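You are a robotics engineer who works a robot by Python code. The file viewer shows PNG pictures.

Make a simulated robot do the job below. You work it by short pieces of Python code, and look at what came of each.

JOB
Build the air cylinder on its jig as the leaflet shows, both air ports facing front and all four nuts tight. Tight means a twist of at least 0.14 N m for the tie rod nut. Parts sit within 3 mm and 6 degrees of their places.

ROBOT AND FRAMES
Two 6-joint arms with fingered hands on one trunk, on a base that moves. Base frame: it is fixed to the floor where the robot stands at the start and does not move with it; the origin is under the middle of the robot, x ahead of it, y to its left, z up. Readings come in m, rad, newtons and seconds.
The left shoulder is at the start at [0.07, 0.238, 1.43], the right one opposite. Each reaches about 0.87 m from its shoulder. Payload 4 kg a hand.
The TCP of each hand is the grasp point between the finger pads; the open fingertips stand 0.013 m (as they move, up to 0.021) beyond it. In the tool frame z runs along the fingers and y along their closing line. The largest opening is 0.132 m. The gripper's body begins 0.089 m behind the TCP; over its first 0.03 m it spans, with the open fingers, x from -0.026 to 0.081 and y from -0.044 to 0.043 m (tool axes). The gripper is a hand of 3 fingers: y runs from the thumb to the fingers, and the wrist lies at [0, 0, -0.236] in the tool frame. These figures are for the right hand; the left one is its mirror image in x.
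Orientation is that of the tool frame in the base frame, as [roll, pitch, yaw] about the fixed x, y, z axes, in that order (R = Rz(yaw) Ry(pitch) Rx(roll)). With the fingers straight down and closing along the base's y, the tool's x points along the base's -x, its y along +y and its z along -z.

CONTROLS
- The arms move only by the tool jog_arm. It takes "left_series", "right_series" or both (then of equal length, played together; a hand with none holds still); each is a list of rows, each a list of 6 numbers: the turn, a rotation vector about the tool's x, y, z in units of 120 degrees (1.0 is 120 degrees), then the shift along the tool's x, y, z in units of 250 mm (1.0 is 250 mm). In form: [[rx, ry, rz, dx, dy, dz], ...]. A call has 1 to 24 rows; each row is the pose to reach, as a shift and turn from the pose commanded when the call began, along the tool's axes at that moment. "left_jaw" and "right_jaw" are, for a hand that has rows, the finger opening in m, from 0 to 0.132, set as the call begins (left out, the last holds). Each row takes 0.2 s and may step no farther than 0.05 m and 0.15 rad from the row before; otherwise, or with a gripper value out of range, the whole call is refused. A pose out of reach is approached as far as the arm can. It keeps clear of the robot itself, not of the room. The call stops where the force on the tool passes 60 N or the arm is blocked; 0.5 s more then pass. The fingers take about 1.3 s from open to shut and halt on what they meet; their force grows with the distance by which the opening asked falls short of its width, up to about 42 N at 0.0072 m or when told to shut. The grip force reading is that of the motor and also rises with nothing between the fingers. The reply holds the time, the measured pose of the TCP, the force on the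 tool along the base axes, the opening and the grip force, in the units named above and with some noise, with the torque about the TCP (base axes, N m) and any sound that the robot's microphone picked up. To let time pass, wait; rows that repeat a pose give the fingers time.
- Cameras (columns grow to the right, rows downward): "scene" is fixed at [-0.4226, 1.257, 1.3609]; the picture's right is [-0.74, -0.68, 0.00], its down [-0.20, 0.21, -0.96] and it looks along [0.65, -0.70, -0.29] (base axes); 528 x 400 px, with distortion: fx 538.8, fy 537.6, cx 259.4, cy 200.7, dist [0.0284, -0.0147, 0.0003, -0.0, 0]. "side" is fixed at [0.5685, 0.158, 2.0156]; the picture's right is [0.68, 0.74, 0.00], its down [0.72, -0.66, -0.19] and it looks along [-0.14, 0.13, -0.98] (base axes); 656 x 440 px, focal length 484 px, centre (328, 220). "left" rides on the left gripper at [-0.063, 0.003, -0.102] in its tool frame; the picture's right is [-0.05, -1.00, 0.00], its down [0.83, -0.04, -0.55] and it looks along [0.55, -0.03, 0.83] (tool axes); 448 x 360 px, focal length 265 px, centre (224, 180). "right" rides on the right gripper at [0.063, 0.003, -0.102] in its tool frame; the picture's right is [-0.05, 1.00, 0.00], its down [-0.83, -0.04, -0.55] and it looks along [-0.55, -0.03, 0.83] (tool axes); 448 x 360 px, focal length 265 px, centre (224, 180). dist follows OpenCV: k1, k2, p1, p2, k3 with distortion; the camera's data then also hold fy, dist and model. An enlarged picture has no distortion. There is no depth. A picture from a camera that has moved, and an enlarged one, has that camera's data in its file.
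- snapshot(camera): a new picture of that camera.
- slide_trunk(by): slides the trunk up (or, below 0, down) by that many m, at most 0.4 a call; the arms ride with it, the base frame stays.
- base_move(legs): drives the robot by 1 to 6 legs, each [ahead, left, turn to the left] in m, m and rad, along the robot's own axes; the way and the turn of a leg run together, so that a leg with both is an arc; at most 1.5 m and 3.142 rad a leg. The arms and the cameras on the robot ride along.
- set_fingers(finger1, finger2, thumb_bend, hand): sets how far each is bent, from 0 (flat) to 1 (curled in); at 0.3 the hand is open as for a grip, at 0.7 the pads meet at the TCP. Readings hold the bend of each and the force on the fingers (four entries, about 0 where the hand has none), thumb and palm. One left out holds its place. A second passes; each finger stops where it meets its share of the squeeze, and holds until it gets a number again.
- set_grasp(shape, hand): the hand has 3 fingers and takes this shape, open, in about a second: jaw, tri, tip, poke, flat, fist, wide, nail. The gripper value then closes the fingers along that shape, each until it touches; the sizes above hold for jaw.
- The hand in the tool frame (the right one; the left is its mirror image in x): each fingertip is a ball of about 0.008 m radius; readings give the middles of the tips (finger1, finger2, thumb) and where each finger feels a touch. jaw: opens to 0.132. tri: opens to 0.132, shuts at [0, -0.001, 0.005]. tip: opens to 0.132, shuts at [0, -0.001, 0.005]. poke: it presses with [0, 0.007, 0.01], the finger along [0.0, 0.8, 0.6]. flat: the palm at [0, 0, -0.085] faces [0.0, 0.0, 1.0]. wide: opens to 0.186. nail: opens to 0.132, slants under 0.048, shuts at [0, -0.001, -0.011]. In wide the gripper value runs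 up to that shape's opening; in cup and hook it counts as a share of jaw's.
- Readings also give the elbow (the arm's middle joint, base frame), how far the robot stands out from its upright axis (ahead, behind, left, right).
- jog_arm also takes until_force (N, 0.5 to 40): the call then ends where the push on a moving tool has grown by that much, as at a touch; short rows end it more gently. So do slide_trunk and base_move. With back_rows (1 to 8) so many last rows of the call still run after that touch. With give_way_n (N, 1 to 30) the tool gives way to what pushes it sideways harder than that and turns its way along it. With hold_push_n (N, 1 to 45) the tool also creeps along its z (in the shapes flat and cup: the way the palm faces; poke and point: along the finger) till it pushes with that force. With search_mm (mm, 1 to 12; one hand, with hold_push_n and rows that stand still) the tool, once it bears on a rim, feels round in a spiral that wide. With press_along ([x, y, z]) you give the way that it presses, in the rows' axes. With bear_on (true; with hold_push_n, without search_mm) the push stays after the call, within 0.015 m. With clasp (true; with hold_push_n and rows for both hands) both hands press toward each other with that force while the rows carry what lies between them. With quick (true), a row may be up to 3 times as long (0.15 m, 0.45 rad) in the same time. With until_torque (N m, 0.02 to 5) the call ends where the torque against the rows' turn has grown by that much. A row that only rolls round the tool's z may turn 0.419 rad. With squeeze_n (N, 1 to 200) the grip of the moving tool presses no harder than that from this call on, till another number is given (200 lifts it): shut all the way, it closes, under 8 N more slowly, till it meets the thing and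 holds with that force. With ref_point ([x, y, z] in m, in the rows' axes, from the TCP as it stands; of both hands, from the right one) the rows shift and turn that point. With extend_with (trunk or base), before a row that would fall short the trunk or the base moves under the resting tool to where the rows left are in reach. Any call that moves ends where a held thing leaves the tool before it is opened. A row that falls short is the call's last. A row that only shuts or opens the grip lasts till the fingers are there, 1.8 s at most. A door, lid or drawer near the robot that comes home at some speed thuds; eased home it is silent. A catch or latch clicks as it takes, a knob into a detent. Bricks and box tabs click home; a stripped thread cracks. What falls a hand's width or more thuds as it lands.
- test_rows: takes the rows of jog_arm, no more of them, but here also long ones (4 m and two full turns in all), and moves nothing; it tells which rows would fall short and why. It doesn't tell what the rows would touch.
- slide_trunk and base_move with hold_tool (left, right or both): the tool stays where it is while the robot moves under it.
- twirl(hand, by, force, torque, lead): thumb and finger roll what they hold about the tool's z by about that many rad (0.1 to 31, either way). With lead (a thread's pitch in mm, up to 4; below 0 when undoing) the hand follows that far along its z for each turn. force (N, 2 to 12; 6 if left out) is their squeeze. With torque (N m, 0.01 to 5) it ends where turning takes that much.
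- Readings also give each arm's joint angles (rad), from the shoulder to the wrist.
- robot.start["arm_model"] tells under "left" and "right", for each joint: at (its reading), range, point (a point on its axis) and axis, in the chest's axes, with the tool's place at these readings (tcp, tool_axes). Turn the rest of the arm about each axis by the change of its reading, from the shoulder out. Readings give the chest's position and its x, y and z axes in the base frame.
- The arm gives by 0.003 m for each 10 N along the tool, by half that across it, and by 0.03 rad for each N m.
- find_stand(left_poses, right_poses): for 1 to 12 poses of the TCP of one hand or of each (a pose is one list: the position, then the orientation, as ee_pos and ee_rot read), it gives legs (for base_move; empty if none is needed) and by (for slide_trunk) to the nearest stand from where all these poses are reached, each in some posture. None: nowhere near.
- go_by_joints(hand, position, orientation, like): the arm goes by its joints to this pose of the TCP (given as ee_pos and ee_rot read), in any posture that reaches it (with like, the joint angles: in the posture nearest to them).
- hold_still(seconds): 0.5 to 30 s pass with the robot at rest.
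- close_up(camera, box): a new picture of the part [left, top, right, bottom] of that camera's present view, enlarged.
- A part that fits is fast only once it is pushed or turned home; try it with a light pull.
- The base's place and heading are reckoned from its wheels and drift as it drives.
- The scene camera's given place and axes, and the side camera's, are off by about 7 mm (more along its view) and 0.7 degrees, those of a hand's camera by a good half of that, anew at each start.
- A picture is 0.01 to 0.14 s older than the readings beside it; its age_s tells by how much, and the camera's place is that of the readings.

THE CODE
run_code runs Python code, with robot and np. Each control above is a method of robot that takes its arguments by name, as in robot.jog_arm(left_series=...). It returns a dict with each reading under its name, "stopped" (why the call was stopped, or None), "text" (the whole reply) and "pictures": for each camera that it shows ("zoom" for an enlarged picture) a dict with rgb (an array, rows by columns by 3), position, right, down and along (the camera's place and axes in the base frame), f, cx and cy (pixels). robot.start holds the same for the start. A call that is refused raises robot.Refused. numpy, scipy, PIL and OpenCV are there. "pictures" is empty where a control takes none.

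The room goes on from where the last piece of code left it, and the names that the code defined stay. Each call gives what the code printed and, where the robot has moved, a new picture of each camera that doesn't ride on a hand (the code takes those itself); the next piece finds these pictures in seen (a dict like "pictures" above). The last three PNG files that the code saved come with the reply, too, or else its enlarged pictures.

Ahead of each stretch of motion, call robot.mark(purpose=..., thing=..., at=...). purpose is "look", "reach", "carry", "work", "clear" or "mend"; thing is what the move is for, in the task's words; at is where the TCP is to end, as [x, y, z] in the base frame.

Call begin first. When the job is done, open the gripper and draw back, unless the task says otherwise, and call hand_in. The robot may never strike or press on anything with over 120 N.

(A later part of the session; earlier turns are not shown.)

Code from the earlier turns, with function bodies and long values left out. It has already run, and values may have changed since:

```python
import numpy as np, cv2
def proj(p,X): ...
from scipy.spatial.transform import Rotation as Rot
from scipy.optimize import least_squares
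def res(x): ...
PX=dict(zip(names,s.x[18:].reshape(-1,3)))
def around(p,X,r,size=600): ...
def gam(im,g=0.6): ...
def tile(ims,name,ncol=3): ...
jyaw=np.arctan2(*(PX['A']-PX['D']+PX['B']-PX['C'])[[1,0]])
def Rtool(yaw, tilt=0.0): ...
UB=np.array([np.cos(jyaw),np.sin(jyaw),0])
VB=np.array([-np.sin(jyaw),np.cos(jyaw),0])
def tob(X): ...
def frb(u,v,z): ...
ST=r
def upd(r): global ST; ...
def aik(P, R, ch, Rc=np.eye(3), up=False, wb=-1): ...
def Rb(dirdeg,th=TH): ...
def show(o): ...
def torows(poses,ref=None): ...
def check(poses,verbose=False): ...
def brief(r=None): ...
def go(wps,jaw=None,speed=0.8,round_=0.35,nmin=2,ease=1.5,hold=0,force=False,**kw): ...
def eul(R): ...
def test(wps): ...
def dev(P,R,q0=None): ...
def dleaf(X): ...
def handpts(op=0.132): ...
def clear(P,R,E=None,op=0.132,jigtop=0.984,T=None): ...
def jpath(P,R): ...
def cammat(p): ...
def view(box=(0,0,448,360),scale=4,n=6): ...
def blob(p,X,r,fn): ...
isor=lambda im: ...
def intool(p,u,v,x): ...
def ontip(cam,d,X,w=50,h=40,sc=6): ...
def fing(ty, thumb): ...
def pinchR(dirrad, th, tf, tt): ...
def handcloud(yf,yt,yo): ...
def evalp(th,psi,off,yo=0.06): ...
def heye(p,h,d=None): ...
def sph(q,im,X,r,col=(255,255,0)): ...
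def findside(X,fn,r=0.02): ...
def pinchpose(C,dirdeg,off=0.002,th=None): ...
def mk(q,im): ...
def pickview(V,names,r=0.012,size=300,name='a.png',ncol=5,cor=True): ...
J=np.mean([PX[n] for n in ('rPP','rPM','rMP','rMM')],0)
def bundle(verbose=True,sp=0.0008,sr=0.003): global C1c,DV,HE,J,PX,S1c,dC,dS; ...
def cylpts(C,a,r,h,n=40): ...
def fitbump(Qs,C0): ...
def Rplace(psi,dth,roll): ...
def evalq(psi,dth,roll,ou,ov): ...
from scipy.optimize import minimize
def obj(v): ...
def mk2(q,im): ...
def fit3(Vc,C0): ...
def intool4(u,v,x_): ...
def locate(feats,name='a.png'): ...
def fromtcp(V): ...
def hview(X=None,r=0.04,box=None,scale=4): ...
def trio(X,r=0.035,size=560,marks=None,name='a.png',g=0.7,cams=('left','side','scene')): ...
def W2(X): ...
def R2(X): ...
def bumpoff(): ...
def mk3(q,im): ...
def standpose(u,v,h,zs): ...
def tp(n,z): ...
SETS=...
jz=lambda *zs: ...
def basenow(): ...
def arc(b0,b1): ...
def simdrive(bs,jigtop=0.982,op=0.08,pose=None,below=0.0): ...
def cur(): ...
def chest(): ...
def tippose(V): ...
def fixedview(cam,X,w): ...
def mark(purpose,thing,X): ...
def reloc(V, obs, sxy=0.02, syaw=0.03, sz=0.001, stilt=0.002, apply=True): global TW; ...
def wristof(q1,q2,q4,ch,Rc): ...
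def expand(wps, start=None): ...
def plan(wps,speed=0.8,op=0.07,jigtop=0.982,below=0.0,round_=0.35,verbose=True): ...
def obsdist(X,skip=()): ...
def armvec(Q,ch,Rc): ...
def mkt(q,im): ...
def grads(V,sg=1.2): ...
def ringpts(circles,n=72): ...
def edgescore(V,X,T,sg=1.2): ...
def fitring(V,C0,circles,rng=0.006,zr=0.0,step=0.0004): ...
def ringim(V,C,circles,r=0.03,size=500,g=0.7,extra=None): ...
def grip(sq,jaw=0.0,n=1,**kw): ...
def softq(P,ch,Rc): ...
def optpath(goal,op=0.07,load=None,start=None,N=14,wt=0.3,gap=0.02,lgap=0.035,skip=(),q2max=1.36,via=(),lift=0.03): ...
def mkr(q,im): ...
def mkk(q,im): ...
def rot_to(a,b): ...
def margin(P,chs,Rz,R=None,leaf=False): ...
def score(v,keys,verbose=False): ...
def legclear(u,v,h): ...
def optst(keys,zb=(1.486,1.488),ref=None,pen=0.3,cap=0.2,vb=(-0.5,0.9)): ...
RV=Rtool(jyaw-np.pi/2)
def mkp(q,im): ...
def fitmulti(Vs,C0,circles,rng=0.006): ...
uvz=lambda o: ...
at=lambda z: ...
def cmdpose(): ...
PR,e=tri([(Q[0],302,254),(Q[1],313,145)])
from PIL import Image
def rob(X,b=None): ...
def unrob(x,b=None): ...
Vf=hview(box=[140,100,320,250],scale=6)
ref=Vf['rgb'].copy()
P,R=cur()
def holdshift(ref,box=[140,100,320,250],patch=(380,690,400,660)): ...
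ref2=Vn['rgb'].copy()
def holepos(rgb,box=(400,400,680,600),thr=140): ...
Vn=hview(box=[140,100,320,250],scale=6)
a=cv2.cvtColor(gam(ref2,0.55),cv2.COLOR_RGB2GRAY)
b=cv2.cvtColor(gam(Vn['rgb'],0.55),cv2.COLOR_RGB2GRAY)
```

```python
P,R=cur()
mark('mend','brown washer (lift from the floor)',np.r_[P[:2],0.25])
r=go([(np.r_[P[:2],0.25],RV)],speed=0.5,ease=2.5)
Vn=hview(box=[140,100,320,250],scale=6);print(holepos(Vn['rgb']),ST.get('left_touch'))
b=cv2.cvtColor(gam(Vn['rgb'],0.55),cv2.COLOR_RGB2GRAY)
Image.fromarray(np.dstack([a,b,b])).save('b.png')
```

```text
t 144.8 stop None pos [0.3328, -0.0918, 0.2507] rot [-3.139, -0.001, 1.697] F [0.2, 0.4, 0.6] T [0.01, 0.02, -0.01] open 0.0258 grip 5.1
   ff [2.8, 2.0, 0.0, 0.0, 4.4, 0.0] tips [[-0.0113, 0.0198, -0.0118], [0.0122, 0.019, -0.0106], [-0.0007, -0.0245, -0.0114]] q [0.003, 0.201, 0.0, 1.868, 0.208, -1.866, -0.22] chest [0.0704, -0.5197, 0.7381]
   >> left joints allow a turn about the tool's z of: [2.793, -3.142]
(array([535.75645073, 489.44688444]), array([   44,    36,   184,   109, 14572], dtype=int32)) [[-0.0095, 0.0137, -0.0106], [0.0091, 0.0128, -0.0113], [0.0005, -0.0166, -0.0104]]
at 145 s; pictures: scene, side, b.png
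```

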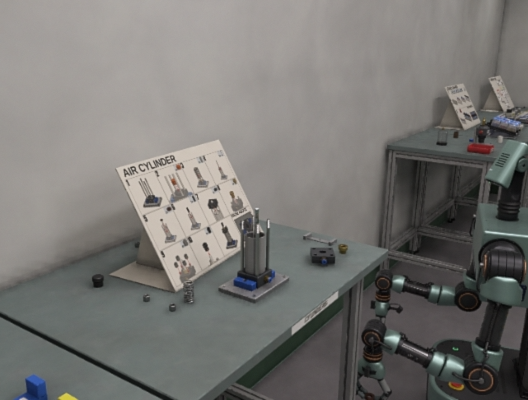

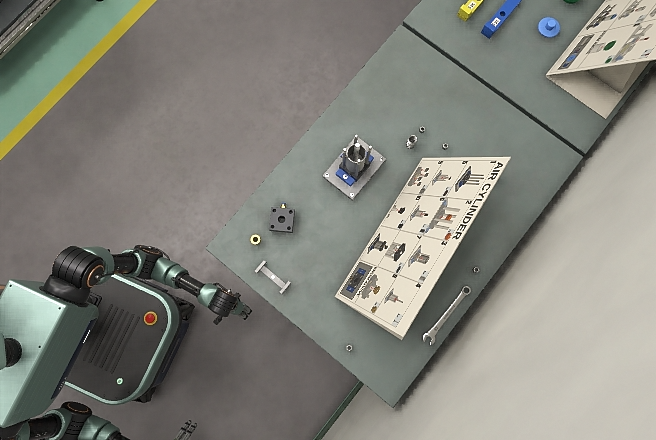

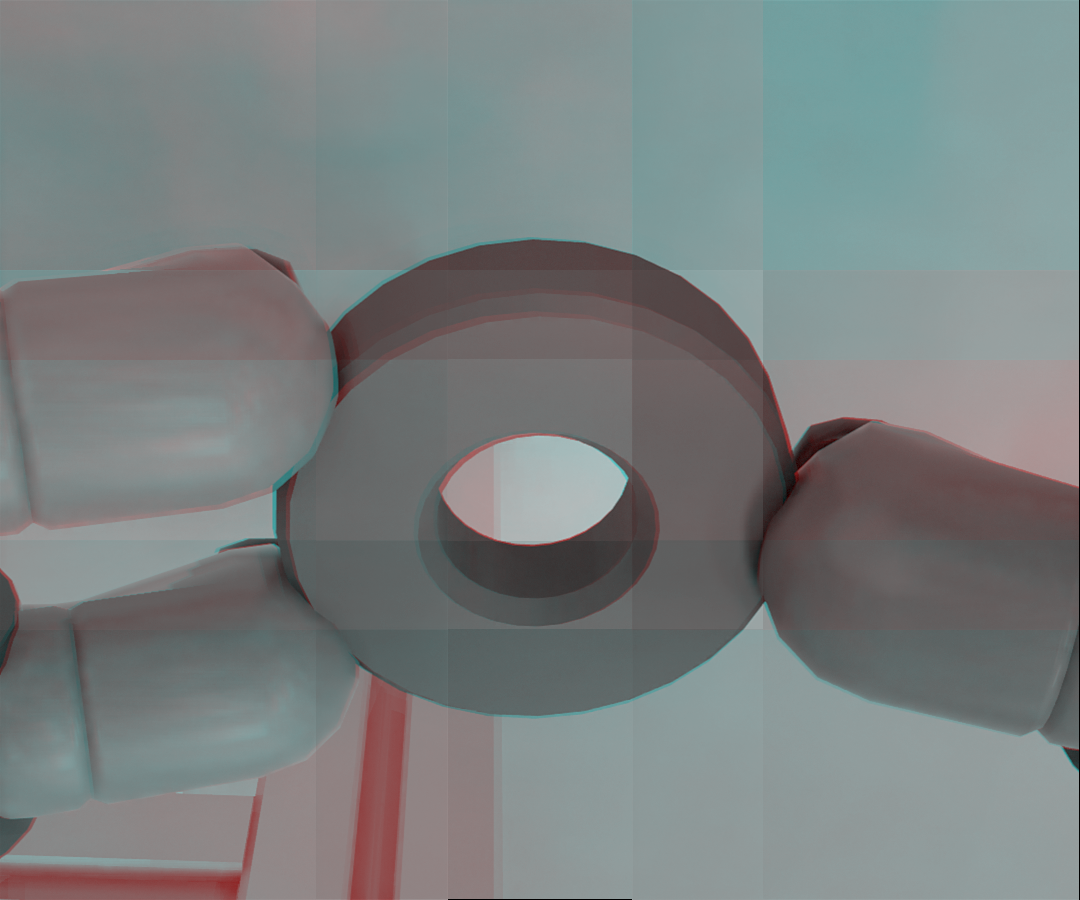

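```python
P,R=cur()
mark('mend','brown washer (back up to bench height)',np.r_[P[:2],1.0])
r=upd(robot.slide_trunk(by=0.375));brief()
if not r['stopped']:
    r=upd(robot.slide_trunk(by=0.375));brief()
Vn=hview(box=[140,100,320,250],scale=6);print(holepos(Vn['rgb']),ST.get('left_touch'),ST['trunk travel left (down, up)'])
b=cv2.cvtColor(gam(Vn['rgb'],0.55),cv2.COLOR_RGB2GRAY)
Image.fromarray(np.dstack([a,b,b])).save('b.png')
print(SETS)
```

```text
t 149.9 stop None pos [0.3337, -0.0927, 0.626] rot [-3.139, -0.001, 1.697] F [-0.3, 0.6, -0.4] T [0.01, -0.04, 0.04] open 0.0258 grip 5.0
   ff [2.8, 2.0, 0.0, 0.1, 4.4, 0.0] tips [[-0.0113, 0.0198, -0.0118], [0.0122, 0.019, -0.0106], [-0.0007, -0.0245, -0.0114]] q [0.005, 0.202, 0.0, 1.871, 0.211, -1.871, -0.218] chest [0.0706, -0.5206, 1.1107]
t 154.9 stop None pos [0.3336, -0.0935, 1.0003] rot [-3.139, -0.001, 1.697] F [-0.5, -0.2, -0.5] T [-0.01, 0.02, -0.01] open 0.0251 grip 5.6
   ff [3.2, 1.7, 0.1, 0.0, 4.4, 0.0] tips [[-0.0118, 0.0203, -0.011], [0.012, 0.0193, -0.01], [-0.0007, -0.0245, -0.0114]] q [0.003, 0.202, 0.0, 1.873, 0.211, -1.871, -0.218] chest [0.0725, -0.5194, 1.4861]
(array([536.4957047 , 486.39711409]), array([   44,    33,   186,   109, 14900], dtype=int32)) [[-0.0088, 0.0132, -0.0098], [0.009, 0.0122, -0.0098], [-0.0003, -0.0172, -0.0102]] [-0.934, 0.006]
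{'jig': [array([0.3476615 , 0.44087754, 0.945     ]), array([0.3476615 , 0.44087754, 1.03      ]), array([0.3476615 , 0.44087754, 1.125     ])], 'tube': [array([0.5514984 , 0.75982327, 0.9       ]), array([0.5514984 , 0.75982327, 0.925     ])], 'spring': [array([0.3994016 , 0.59085101, 0.86      ]), array([0.3994016 , 0.59085101, 0.89      ])], 'head': [array([0.32683359, 0.21383963, 0.84      ]), array([0.32683359, 0.21383963, 0.88      ])], 'bush': [array([0.31983608, 0.13314565, 0.84      ]), array([0.31983608, 0.13314565, 0.88      ])], 'nut1': [array([0.39151881, 0.64043342, 0.835     ]), array([0.39151881, 0.64043342, 0.87      ])], 'nut2': [array([0.46461618, 0.65251239, 0.835     ]), array([0.46461618, 0.65251239, 0.87      ])], 'cap': [array([0.59820248, 0.68654226, 0.84      ]), array([0.59820248, 0.68654226, 0.87      ])], 'piston': [array([0.73920361, 0.14414411, 0.945     ]), array([0.73920361, 0.14414411, 0.98      ])], 'washer': [array([0.58771526, 0.15243816, 0.832     ]), array([0.58771526, 0.15243816, 0.87      ])], 'nut3': [array([0.66673056, 0.12750537, 0.835     ]), array([0.66673056, 0.12750537, 0.87      ])], 'nut4': [array([0.74070983, 0.48350985, 0.835     ]), array([0.74070983, 0.48350985, 0.9       ]), array([0.74070983, 0.48350985, 1.12      ])], 'jigT': [array([0.3476615 , 0.44087754, 0.945     ]), array([0.3476615 , 0.44087754, 1.07      ])], 'jigP': [array([0.3476615 , 0.44087754, 1.        ]), array([0.3476615 , 0.44087754, 1.115     ])], 'jigS': [array([0.3476615 , 0.44087754, 0.96      ]), array([0.3476615 , 0.44087754, 1.055     ])], 'jigN': [array([0.3476615 , 0.44087754, 0.97      ]), array([0.3476615 , 0.44087754, 1.        ]), array([0.36497695, 0.46416519, 1.        ]), array([0.37093081, 0.42359254, 1.        ]), array([0.32436698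, 0.45808892, 1.        ]), array([0.33037127, 0.4176635 , 1.        ])], 'jigC': [array([0.3476615 , 0.44087754, 1.        ]), array([0.3476615 , 0.44087754, 1.04      ])], 'jigW': [array([0.3476615 , 0.44087754, 0.985     ]), array([0.3476615 , 0.44087754, 1.025     ])]}
at 155 s; pictures: scene, side, b.png
```

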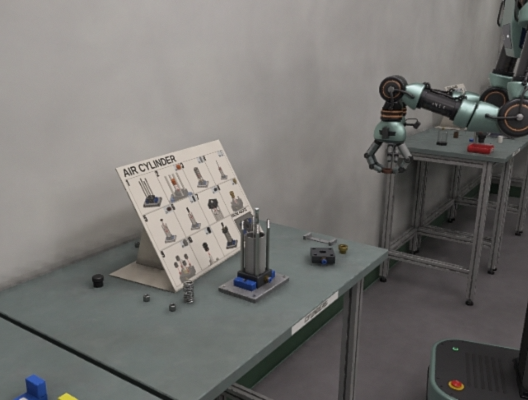

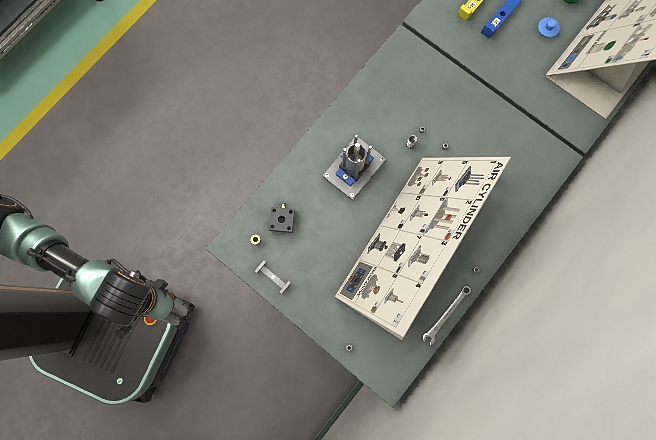

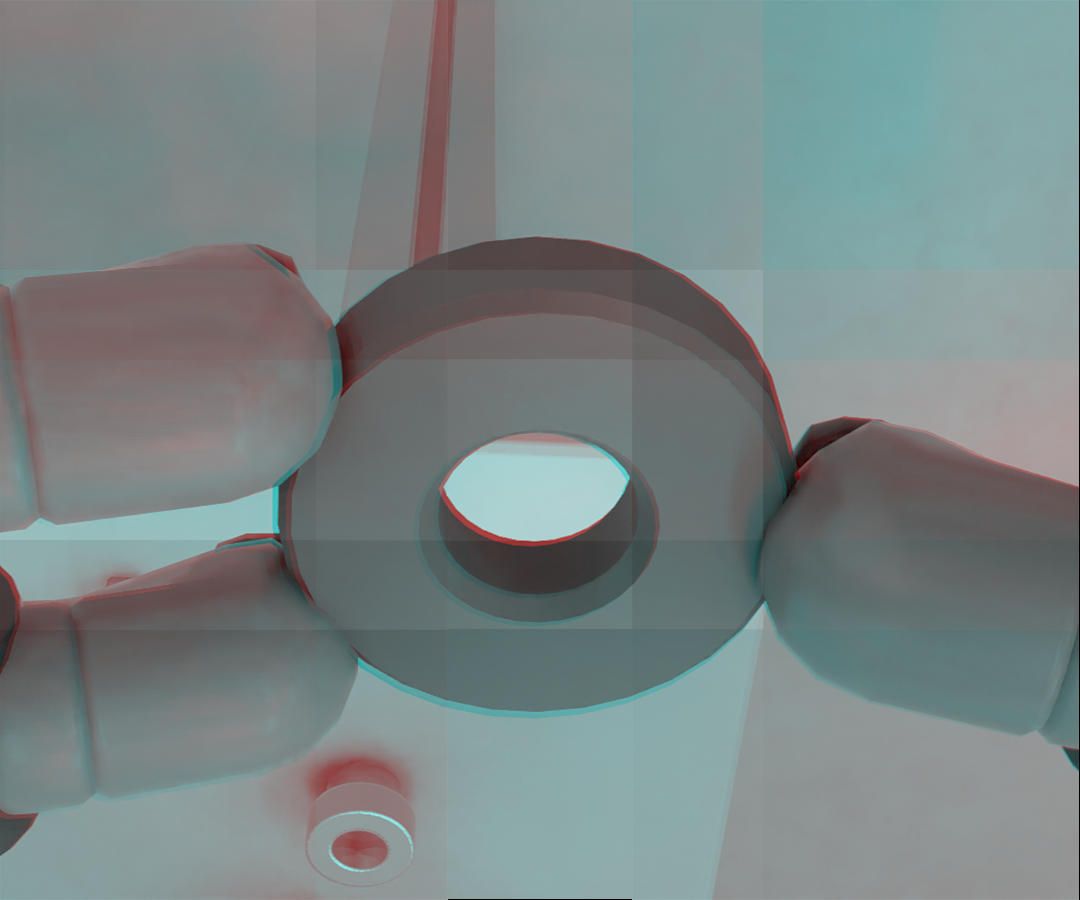

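```python
SETS['jigS']=[np.r_[J[:2],0.95],np.r_[J[:2],1.055]]
A=optst(['jigS','spring','head','bush'])
score(np.array([-0.462,0.306,-0.796,1.487]),['jigS','spring','head','bush','nut1','nut2','jigN'],True)
A2=optst(['jigS','spring','head','bush','nut1','jigN'])
legs=simdrive([A[:3]],jigtop=1.009,op=0.03)
```

```text
[-0.462  0.306 -0.796  1.486] deg -45.6 S [-0.242  0.424] {'jigS': 0.2, 'spring': 0.2, 'head': 0.33, 'bush': 0.2, 'legs': 0.67}
     right hand u -0.251
[-0.462  0.306 -0.796  1.487] deg -45.6 S [-0.242  0.424] {'jigS': 0.21, 'spring': 0.19, 'head': 0.33, 'bush': 0.2, 'nut1': -0.12, 'nut2': -0.79, 'jigN': 0.37, 'legs': 0.67}
[-0.443  0.343 -0.843  1.486] deg -48.3 S [-0.217  0.451] {'jigS': 0.17, 'spring': 0.47, 'head': 0.3, 'bush': 0.17, 'nut1': 0.18, 'jigN': 0.38, 'legs': 0.69}
     right hand u -0.258
legs [[-0.423, 0.78, -1.083]] min: benchleg,leaflet,jig,wall,load-leaflet [0.2   0.291 0.154 0.505 0.321]
 hand uv [[0.05, -0.11], [0.0, -0.01], [-0.0, 0.11], [0.04, 0.22]] right hand [[0.33, -0.59], [0.1, -0.55], [-0.1, -0.43], [-0.25, -0.25]]
at 155 s; pictures: none, as the robot has not moved
```

```python
legs=simdrive([A2[:3]],jigtop=1.009,op=0.03)
mark('carry','brown washer',unrob(rob(cur()[0]),A2[:3]))
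r=upd(robot.base_move(legs=legs));brief();print(basenow(),tob(cur()[0]))
Vn=hview(box=[140,100,320,250],scale=6);print(ST.get('left_touch'))
b=cv2.cvtColor(gam(Vn['rgb'],0.55),cv2.COLOR_RGB2GRAY)
Image.fromarray(np.dstack([a,b,b])).save('b.png')
V=hview(box=[0,0,448,360],scale=3);im=gam(V['rgb'],0.8).copy()
for k_,X_ in PX.items():
    if (X_-V['position'])@V['along']<0.03: continue
    c=proj(V,X_)
    if 0<c[0]<1344 and 0<c[1]<1080:
        cv2.circle(im,(int(c[0]),int(c[1])),4,(255,0,0),1);cv2.putText(im,k_,(int(c[0])+5,int(c[1])),0,0.45,(255,255,0),1)
Image.fromarray(im).save('a.png')
```

```text
legs [[-0.434, 0.816, -1.13]] min: benchleg,leaflet,jig,wall,load-leaflet [0.195 0.278 0.132 0.504 0.307]
 hand uv [[0.05, -0.11], [0.01, 0.0], [0.01, 0.12], [0.05, 0.24]] right hand [[0.33, -0.59], [0.09, -0.54], [-0.11, -0.42], [-0.26, -0.22]]
t 159.9 stop None pos [0.2909, 0.2372, 1.0008] rot [-3.139, -0.002, 0.567] F [0.4, -0.2, -0.3] T [0.0, -0.04, 0.03] open 0.0251 grip 4.6
   ff [3.0, 1.6, 0.0, 0.1, 4.3, 0.1] tips [[-0.0118, 0.0203, -0.011], [0.012, 0.0193, -0.01], [-0.0007, -0.0245, -0.0114]] q [0.003, 0.204, 0.0, 1.874, 0.211, -1.874, -0.216] chest [-0.2086, 0.2913, 1.4857]
   >> cut short: leg 1
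[-0.43152071  0.32439962 -0.84569035] [0.05485179 0.21051657 1.0008    ]
[[-0.0087, 0.0137, -0.0098], [0.009, 0.0127, -0.0093], [0.0002, -0.0167, -0.0101]]
at 160 s; pictures: scene, side, b.png, a.png
```

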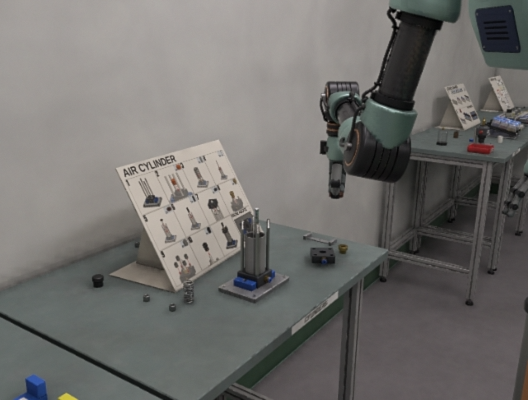

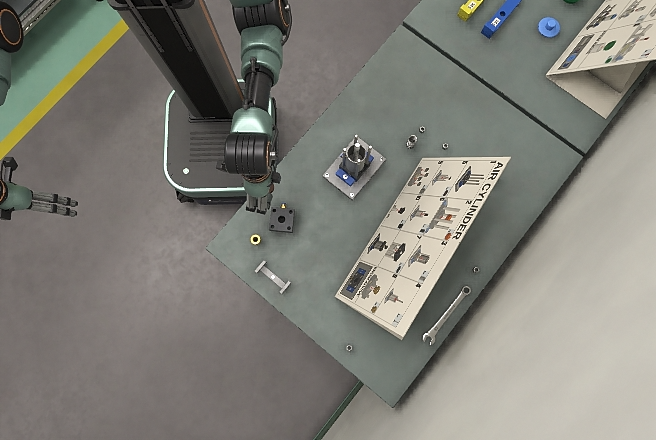

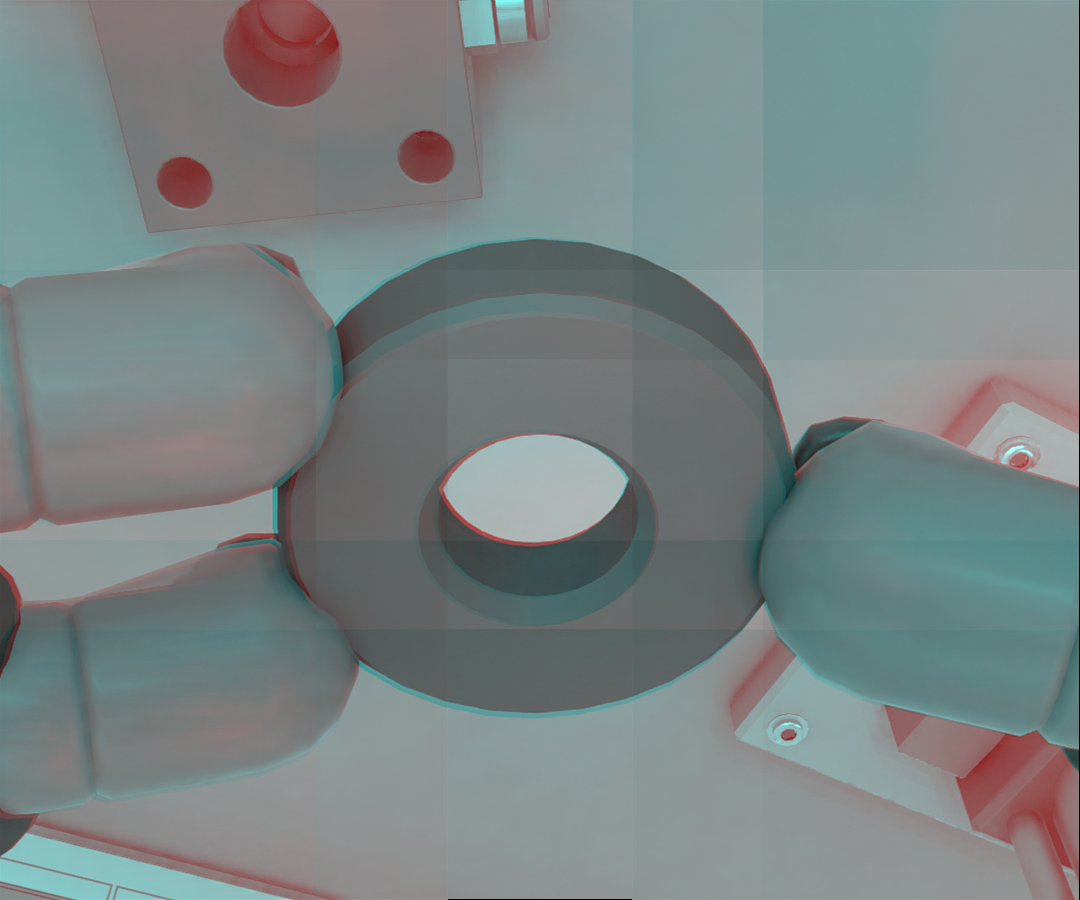

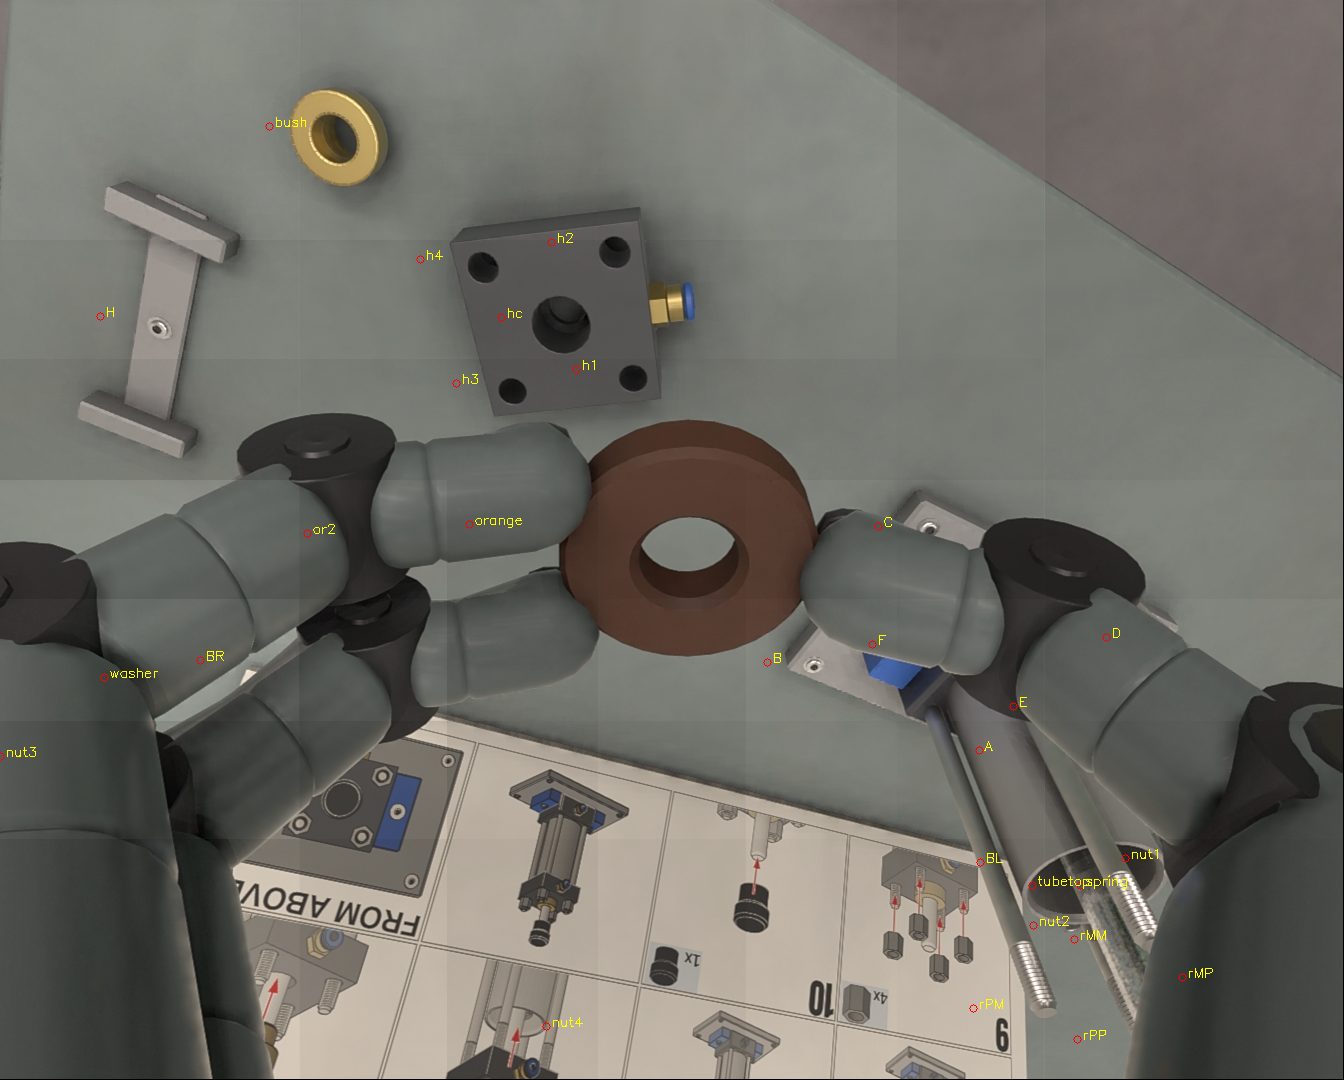

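```python
print(r['text'][-400:])
obs=[('H',159,328),('B',814,665),('C',930,527),('hc',561.5,324),('h1',633,378),('h2',614.5,252),('h3',512.5,391),('h4',483,267),('bush',334,137),('rPM',1042,1007)]
_=reloc(V,obs,sxy=0.03,syaw=0.05,apply=True)
print(basenow(),tob(cur()[0]))
score(np.r_[basenow(),1.486],['jigS','spring','head','bush','nut1','jigN','jigW'],True)
```

```text
034]]
right_joint angles: [0.051, -0.003, 0.0, 1.677, -0.005, -1.726, -1.573]
right_elbow: [-0.2779, 0.0392, 1.1679]
trunk travel left (down, up): [-0.932, 0.008]
robot x, y, heading: [-0.2057, 0.2912, -0.724]
stands out: [0.486, 0.246, 0.358, 0.323]
chest position: [-0.2086, 0.2913, 1.4857]
chest axes: [[0.7494, -0.6622, -0.0022], [0.6622, 0.7494, 0.0004], [0.0014, -0.0018, 1.0]]
cut short: leg 1
reloc [0.0094, -0.0162, -0.0, 0.0015, -0.0003, -0.0115] sd [0.0003, 0.0004, 0.0004, 0.0017, 0.0018, 0.0017] res [[0.5, -0.5], [-0.7, -0.7], [-1.6, 1.2], [-0.7, 0.4], [1.2, -2.4], [-1.9, -2.1], [1.6, -0.2], [-1.2, 0.9], [1.6, 1.5], [0.8, 1.4]]
[-0.42308879  0.31266413 -0.857212  ] [0.06193934 0.19318494 1.0008    ]
[-0.423  0.313 -0.857  1.486] deg -49.1 S [-0.196  0.417] {'jigS': -0.47, 'spring': 0.59, 'head': 0.34, 'bush': 0.2, 'nut1': 0.25, 'jigN': -0.15, 'jigW': -0.12, 'legs': 0.57}
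at 160 s; pictures: none, as the robot has not moved
```

```python
score(A2,['jigS','spring','head','bush','nut1','jigN','jigW'],True)
SETS['bush']=[np.r_[PX['bush'][:2],0.845],np.r_[PX['bush'][:2],0.88]]
A3=optst(['jigS','spring','head','bush','nut1','jigN'])
legs=simdrive([A3[:3]],jigtop=1.009,op=0.03)
```

```text
[-0.443  0.343 -0.843  1.486] deg -48.3 S [-0.217  0.451] {'jigS': 0.17, 'spring': 0.47, 'head': 0.3, 'bush': 0.17, 'nut1': 0.18, 'jigN': 0.38, 'jigW': 0.45, 'legs': 0.69}
[-0.274  0.55  -1.273  1.488] deg -72.9 S [-0.024  0.554] {'jigS': 0.14, 'spring': 0.23, 'head': 0.22, 'bush': 0.14, 'nut1': 0.14, 'jigN': 0.25, 'legs': 0.25}
     right hand u -0.341
legs [[-0.137, 0.247, -0.416]] min: benchleg,leaflet,jig,wall,load-leaflet [0.083 0.233 0.083 0.443 0.254]
 hand uv [[0.06, 0.19], [0.07, 0.21], [0.09, 0.23], [0.11, 0.24]] right hand [[-0.25, -0.25], [-0.29, -0.19], [-0.32, -0.11], [-0.34, -0.04]]
at 160 s; pictures: none, as the robot has not moved
```

```python
legs=simdrive([A2[:3]],jigtop=1.009,op=0.03)
mark('carry','brown washer',unrob(rob(cur()[0]),A2[:3]))
r=upd(robot.base_move(legs=legs));brief();print(basenow(),tob(cur()[0]))
score(np.r_[basenow(),1.486],['jigS','spring','head','bush','nut1','jigN','jigW'],True)
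ch,Rc=chest()
Pc,Rc_=cur();hd=np.arctan2(-Rc_[1,0],-Rc_[0,0])-jyaw;print('cam heading rel u',np.degrees(hd))
for y_ in (-180,-155,-135,-90):
    print(y_,show(aik(np.r_[PR[:2],1.02],Rtool(jyaw+np.radians(y_)),ch,Rc)))
print(PR,tob(PR))
```

```text
legs [[-0.036, 0.005, 0.014]] min: benchleg,leaflet,jig,wall,load-leaflet [0.19  0.28  0.15  0.5   0.308]
 hand uv [[0.06, 0.19], [0.05, 0.2], [0.04, 0.21], [0.04, 0.22]] right hand [[-0.25, -0.25], [-0.25, -0.24], [-0.25, -0.23], [-0.26, -0.22]]
t 161.4 stop None pos [0.2654, 0.2756, 1.0023] rot [-3.14, -0.001, 0.584] F [0.1, 0.0, -0.9] T [-0.01, 0.01, 0.02] open 0.0243 grip 5.1
   ff [2.6, 1.8, 0.0, 0.1, 3.8, 0.1] tips [[-0.0118, 0.0203, -0.011], [0.0118, 0.0187, -0.009], [0.0004, -0.0247, -0.0116]] q [0.003, 0.204, 0.0, 1.876, 0.213, -1.874, -0.216] chest [-0.2337, 0.3248, 1.4852]
[-0.44568008  0.34585876 -0.839212  ] [0.04176549 0.2346316  1.0023    ]
[-0.446  0.346 -0.839  1.486] deg -48.1 S [-0.221  0.454] {'jigS': 0.26, 'spring': 0.45, 'head': 0.3, 'bush': 0.17, 'nut1': 0.15, 'jigN': 0.44, 'jigW': 0.52, 'legs': 0.7}
cam heading rel u -154.17175004257362
-180 (array([-0.23,  0.99,  0.  ,  1.78,  0.96, -1.46, -0.55]), array([0.13, 0.66, 1.31]), array([0.35, 0.44, 1.26]))
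-155 (array([-0.23,  0.99,  0.  ,  1.78,  0.96, -1.46, -0.12]), array([0.13, 0.66, 1.31]), array([0.35, 0.44, 1.26]))
-135 (array([-0.23,  0.99,  0.  ,  1.78,  0.96, -1.46,  0.23]), array([0.13, 0.66, 1.31]), array([0.35, 0.44, 1.26]))
-90 (array([-0.23,  0.99,  0.  ,  1.78,  0.96, -1.46,  1.02]), array([0.13, 0.66, 1.31]), array([0.35, 0.44, 1.26]))
[0.3473766  0.43903209 1.00818234] [0.15285847 0.39249083 1.00818234]
at 161 s; pictures: scene, side
```

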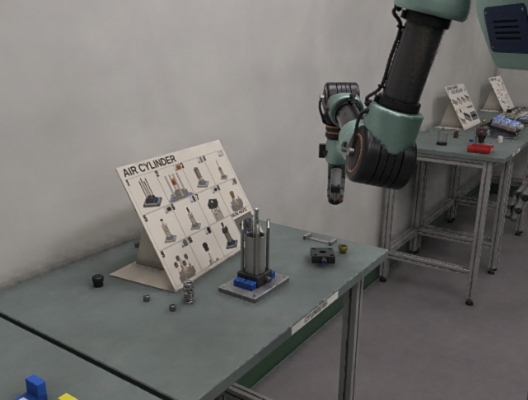

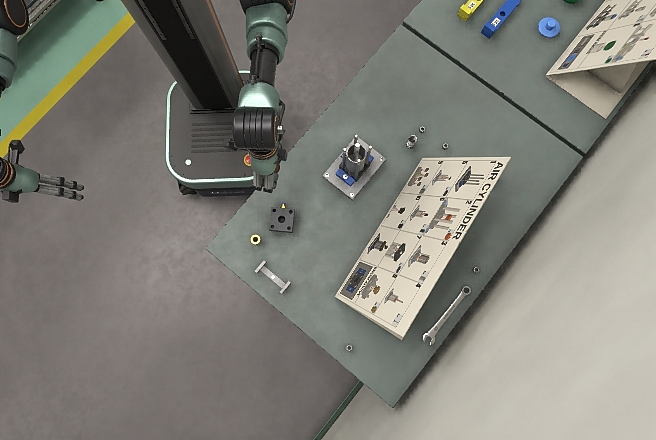

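```python
Vn=hview(box=[140,100,320,250],scale=6);print(ST.get('left_touch'))
b=cv2.cvtColor(gam(Vn['rgb'],0.55),cv2.COLOR_RGB2GRAY)
Image.fromarray(np.dstack([a,b,b])).save('b.png')
w=optpath((np.r_[PR[:2],1.024],RV),op=0.035,gap=0.015)
```

```text
[[-0.0077, 0.014, -0.0078], [0.0085, 0.0129, -0.0086], [0.0004, -0.0182, -0.0091]]
opt: leaf 0.18 obs [0.141 0.129 0.117 0.106 0.095 0.085 0.074 0.063 0.054 0.048 0.042 0.033 0.025 0.019 0.015 0.012] q2max 1.01 q6max 1.87 tiltmax 1.0
  uvz [[0.042, 0.235, 1.002], [0.062, 0.255, 1.01], [0.083, 0.276, 1.018], [0.102, 0.297, 1.026], [0.119, 0.317, 1.031], [0.134, 0.338, 1.035], [0.146, 0.36, 1.035], [0.152, 0.381, 1.029]]
at 161 s; pictures: b.png
```

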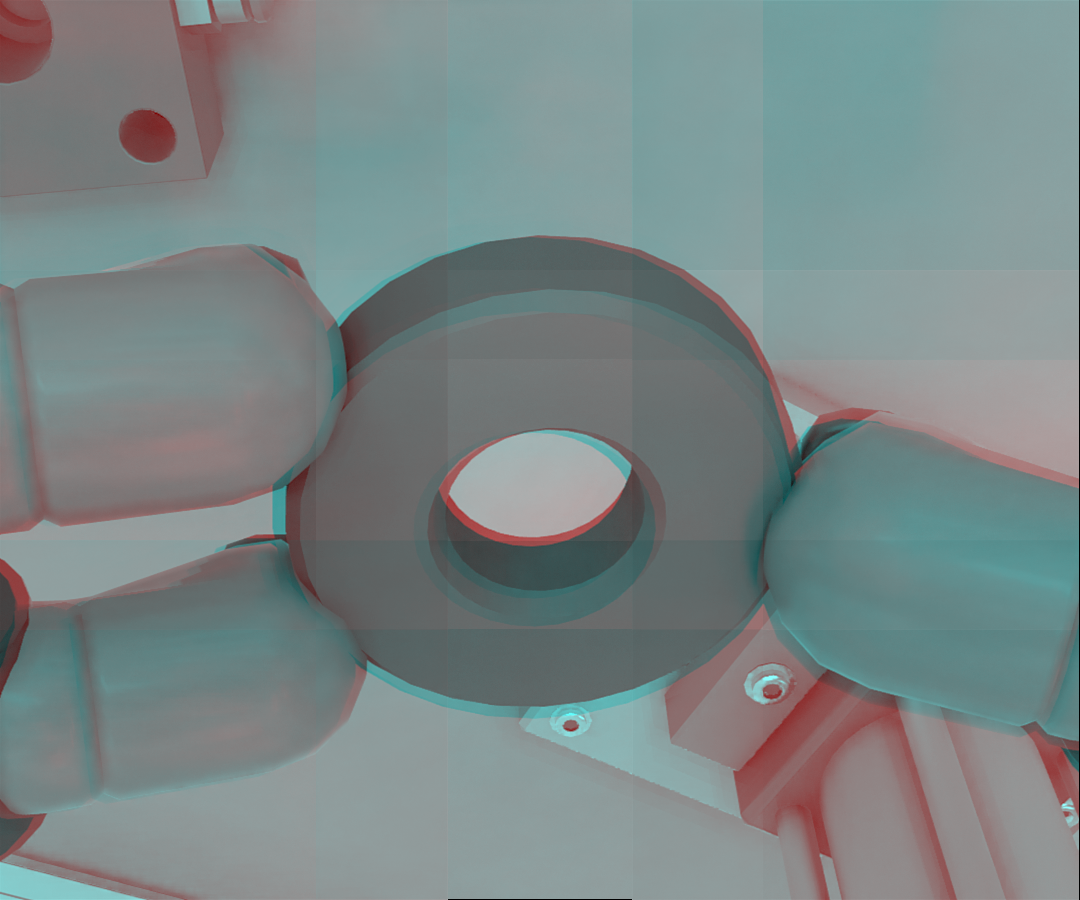

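```python
w=optpath((np.r_[PR[:2],1.019],RV),op=0.035,gap=0.010,lift=0.015)
mark('carry','brown washer',np.r_[PR[:2],0.985])
r=go(w,speed=0.55,ease=2.5,hold=1)
print(ST.get('left_touch'))
V=hview(box=[110,20,350,270],scale=4.5);im=gam(V['rgb'],0.7).copy()
for k_,X_ in PX.items():
    if (X_-V['position'])@V['along']<0.03: continue
    c=proj(V,X_)
    if 0<c[0]<1344 and 0<c[1]<1200:
        cv2.circle(im,(int(c[0]),int(c[1])),4,(255,0,0),1);cv2.putText(im,k_,(int(c[0])+5,int(c[1])),0,0.45,(255,255,0),1)
Image.fromarray(im).save('a.png')
q=trio(PR+[0,0,0.005],0.04,700,cams=('scene',),name='b.png')
```

```text
opt: leaf 0.177 obs [0.141 0.129 0.117 0.105 0.094 0.083 0.07  0.058 0.048 0.039 0.033 0.028 0.019 0.013 0.01  0.009] q2max 0.99 q6max 1.87 tiltmax 1.0
  uvz [[0.042, 0.235, 1.002], [0.062, 0.255, 1.007], [0.082, 0.276, 1.013], [0.101, 0.297, 1.017], [0.118, 0.318, 1.021], [0.133, 0.339, 1.024], [0.145, 0.36, 1.025], [0.152, 0.382, 1.022]]
t 165.8 stop None pos [0.3565, 0.4448, 1.0174] rot [-3.14, 0.001, 1.702] F [0.6, -0.7, -0.2] T [-0.03, 0.02, -0.01] open 0.0243 grip 5.3
   ff [2.7, 2.0, 0.0, 0.1, 4.0, 0.0] tips [[-0.0118, 0.0203, -0.011], [0.0125, 0.0192, -0.0107], [-0.0004, -0.0235, -0.0112]] q [-0.257, 1.016, 0.0, 1.791, 0.979, -1.435, 1.026] chest [-0.2312, 0.3207, 1.4849]
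   >> left joints allow a turn about the tool's z of: [4.014, -1.92]
[[-0.0091, 0.0144, -0.009], [0.0089, 0.013, -0.0107], [0.0008, -0.0176, -0.009]]
at 166 s; pictures: scene, side, a.png, b.png
```

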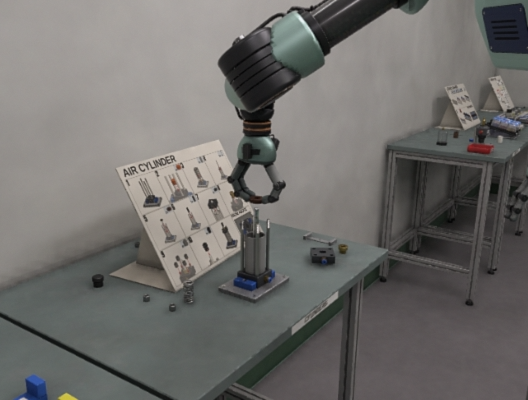

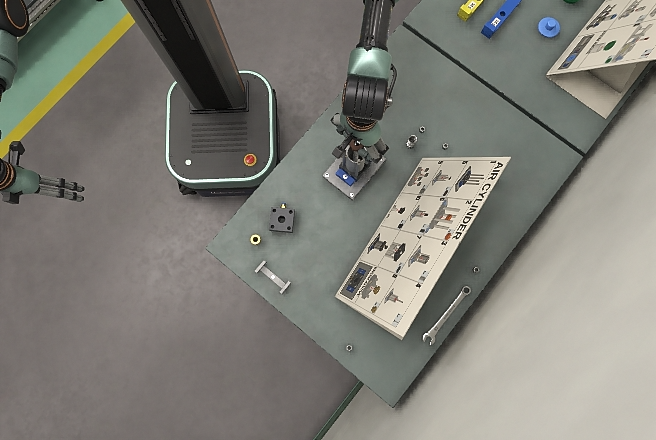

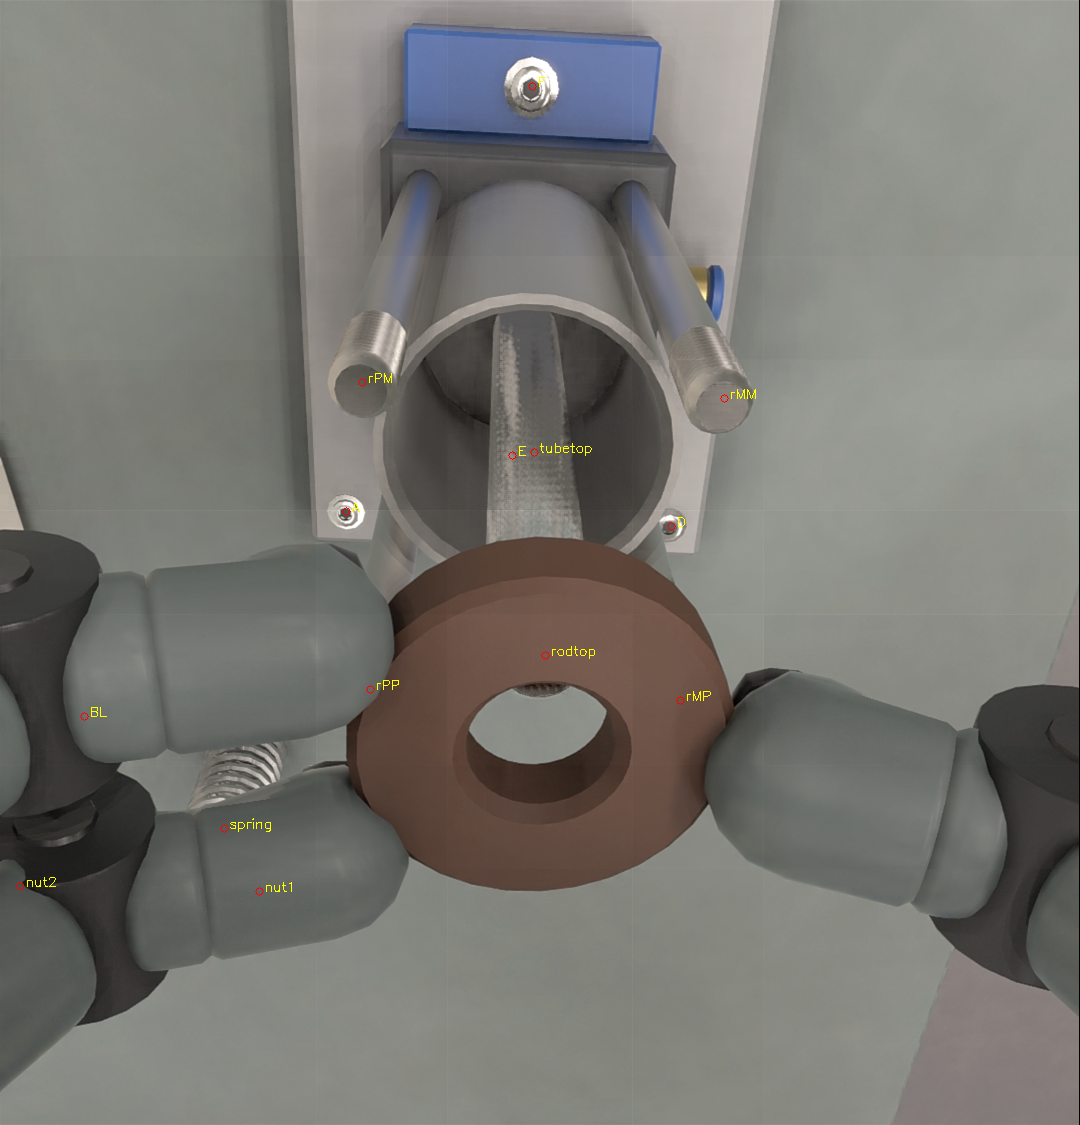

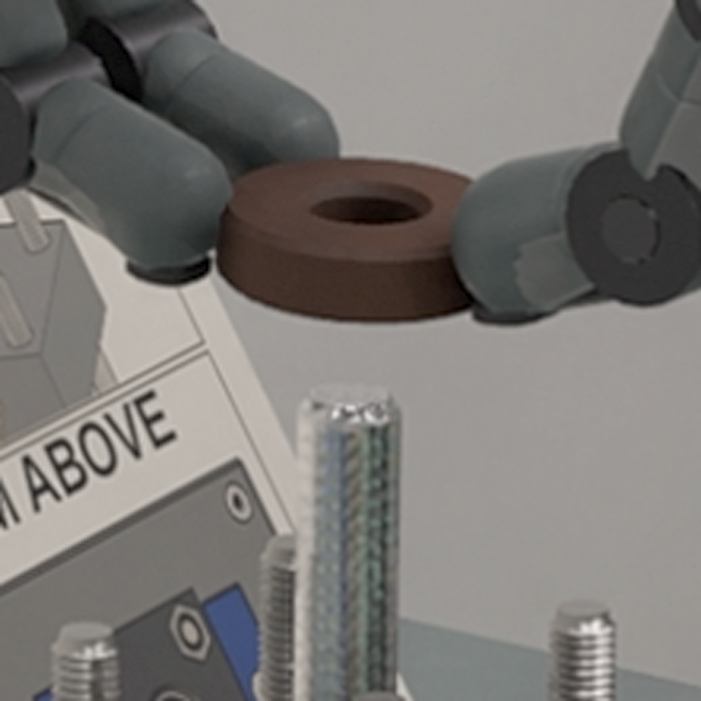

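```python
Vc=reloc(V,[('F',531,87),('A',345.5,513),('D',669,527),('rPM',361,388),('rMM',720,404)],sxy=0.005,syaw=0.01,sz=0.002,stilt=0.006,apply=False)
qs=q[0]
print('rod top in scene',proj(qs,PR),'seen (350,397)')
def fitpose(Vs,C0,circles,tilt=0.05,x0=None,sg=(3,1.5)):
    X,T=ringpts(circles)
    def f(v,s):
        Rr=Rot.from_rotvec([v[3]/100,v[4]/100,0]).as_matrix();return -sum(edgescore(V_,C0+v[:3]/1000+X@Rr.T,T@Rr.T,s) for V_ in Vs)
    v=np.zeros(5) if x0 is None else np.array(x0,float)
    for s in sg:
        o=minimize(f,v,args=(s,),method='Nelder-Mead',options=dict(xatol=0.01,fatol=1e-5,initial_simplex=v+np.r_[np.zeros((1,5)),np.diag([.6,.6,.6,3,3])]));v=o.x
    return C0+v[:3]/1000,Rot.from_rotvec([v[3]/100,v[4]/100,0]).as_matrix(),-o.fun
# hand-picked outline points of the top face
Ph=np.array([(545,593),(540,890),(361,756),(640,852),(440,864),(660,624),(430,633)]);Ih=np.array([(542,681),(541,824),(453,757),(631,745)])
Ps=np.array([(232,199),(350,159),(350,246)]);Is=np.array([(308,206),(432,205),(370,183),(370,225)])
def cres(V_,C,Rr,r_,pts):
    t=np.linspace(0,2*np.pi,720);uv=proj(V_,C+np.c_[r_*np.cos(t),r_*np.sin(t),0*t]@Rr.T);c=uv.mean(0)
    d=np.linalg.norm(uv[None]-pts[:,None],axis=2);i=d.argmin(1);return d.min(1)*np.sign(np.linalg.norm(pts-c,axis=1)-np.linalg.norm(uv[i]-c,axis=1))
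offs=np.array([350,397])-proj(qs,PR)
def f(v):
    Rr=Rot.from_rotvec([v[3],v[4],0]).as_matrix();C=v[:3]
    return np.r_[cres(Vc,C,Rr,v[5],Ph),cres(Vc,C,Rr,v[6],Ih),cres(qs,C,Rr,v[5],Ps-offs),cres(qs,C,Rr,v[6],Is-offs)]
s=least_squares(f,np.r_[PR[:2],1.028,0,0,0.0156,0.0078],x_scale=[.001]*3+[.03]*2+[.001]*2,diff_step=None);v=s.x
print(v.round(4),f(v).round(1))
Rr=Rot.from_rotvec([v[3],v[4],0]).as_matrix();Cb=v[:3]-Rr[:,2]*0.008
print('washer bottom - rodtop (uvz mm)',((tob(Cb)-tob(PR))*1000).round(1),'axis',Rr[:,2]@UB,Rr[:,2]@VB)
```

```text
reloc [-0.0002, -0.0008, 0.0001, 0.0028, 0.001, -0.0002] sd [0.0002, 0.0002, 0.0006, 0.0014, 0.0017, 0.0028] res [[-0.4, 1.4], [-0.3, -1.4], [0.6, 0.1], [-0.7, 0.1], [0.8, -0.3]]
rod top in scene [352.37375288 394.58359442] seen (350,397)
[ 0.3488  0.4351  1.0302  0.0141 -0.0849  0.0154  0.0076] [ 1.3  2.9  0.8 -3.2 -3.7  0.6 -0.4 -2.7  2.1  0.8  1.5  1.  -0.2  0.6 -2.3 -0.1 -1.1  0.2]
washer bottom - rodtop (uvz mm) [ 1.5 -4.  14.1] axis -0.08591129662081906 -0.0021195586597057394
at 166 s; pictures: none, as the robot has not moved
```

```python
P,R=cur()
wl=R.T@(Cb-P);wa=R.T@Rr[:,2];print('washer bottom in tool',wl,wa)
Rn=Rot.from_rotvec(np.cross(Rr[:,2],[0,0,1])*0.9).as_matrix()@R
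Pn=PR+[0,0,0.005]-Rn@wl
r=go([(Pn,Rn)],speed=0.2,ease=0,nmin=3,hold=2)
P,R=cur();print('pred washer-rod',((tob(P+R@wl)-tob(PR))*1000).round(1))
V=hview(box=[150,60,310,240],scale=5);qs=around(fixedview('scene',PR,30),PR+[0,0,0.005],0.03,900)
tile([gam(V['rgb'],0.6),gam(qs['rgb'],0.7)],'a.png')
```

```text
washer bottom in tool [-0.00179326 -0.00015384 -0.00483269] [-0.00328839 -0.08749351 -0.99615966]
t 166.8 stop None pos [0.3526, 0.4473, 1.0097] rot [-3.064, -0.003, 1.702] F [-1.0, -0.3, -0.7] T [0.03, -0.04, -0.02] open 0.0243 grip 5.1
   ff [2.7, 2.2, 0.0, 0.1, 4.1, 0.1] tips [[-0.0118, 0.0203, -0.011], [0.0125, 0.0192, -0.0107], [-0.0004, -0.0235, -0.0112]] q [-0.213, 0.976, 0.0, 1.714, 1.014, -1.485, 0.953] chest [-0.231, 0.3206, 1.4849]
   >> left joints allow a turn about the tool's z of: [3.84, -1.92]
pred washer-rod [-1.6 -1.1  6.3]
at 167 s; pictures: scene, side, a.png
```

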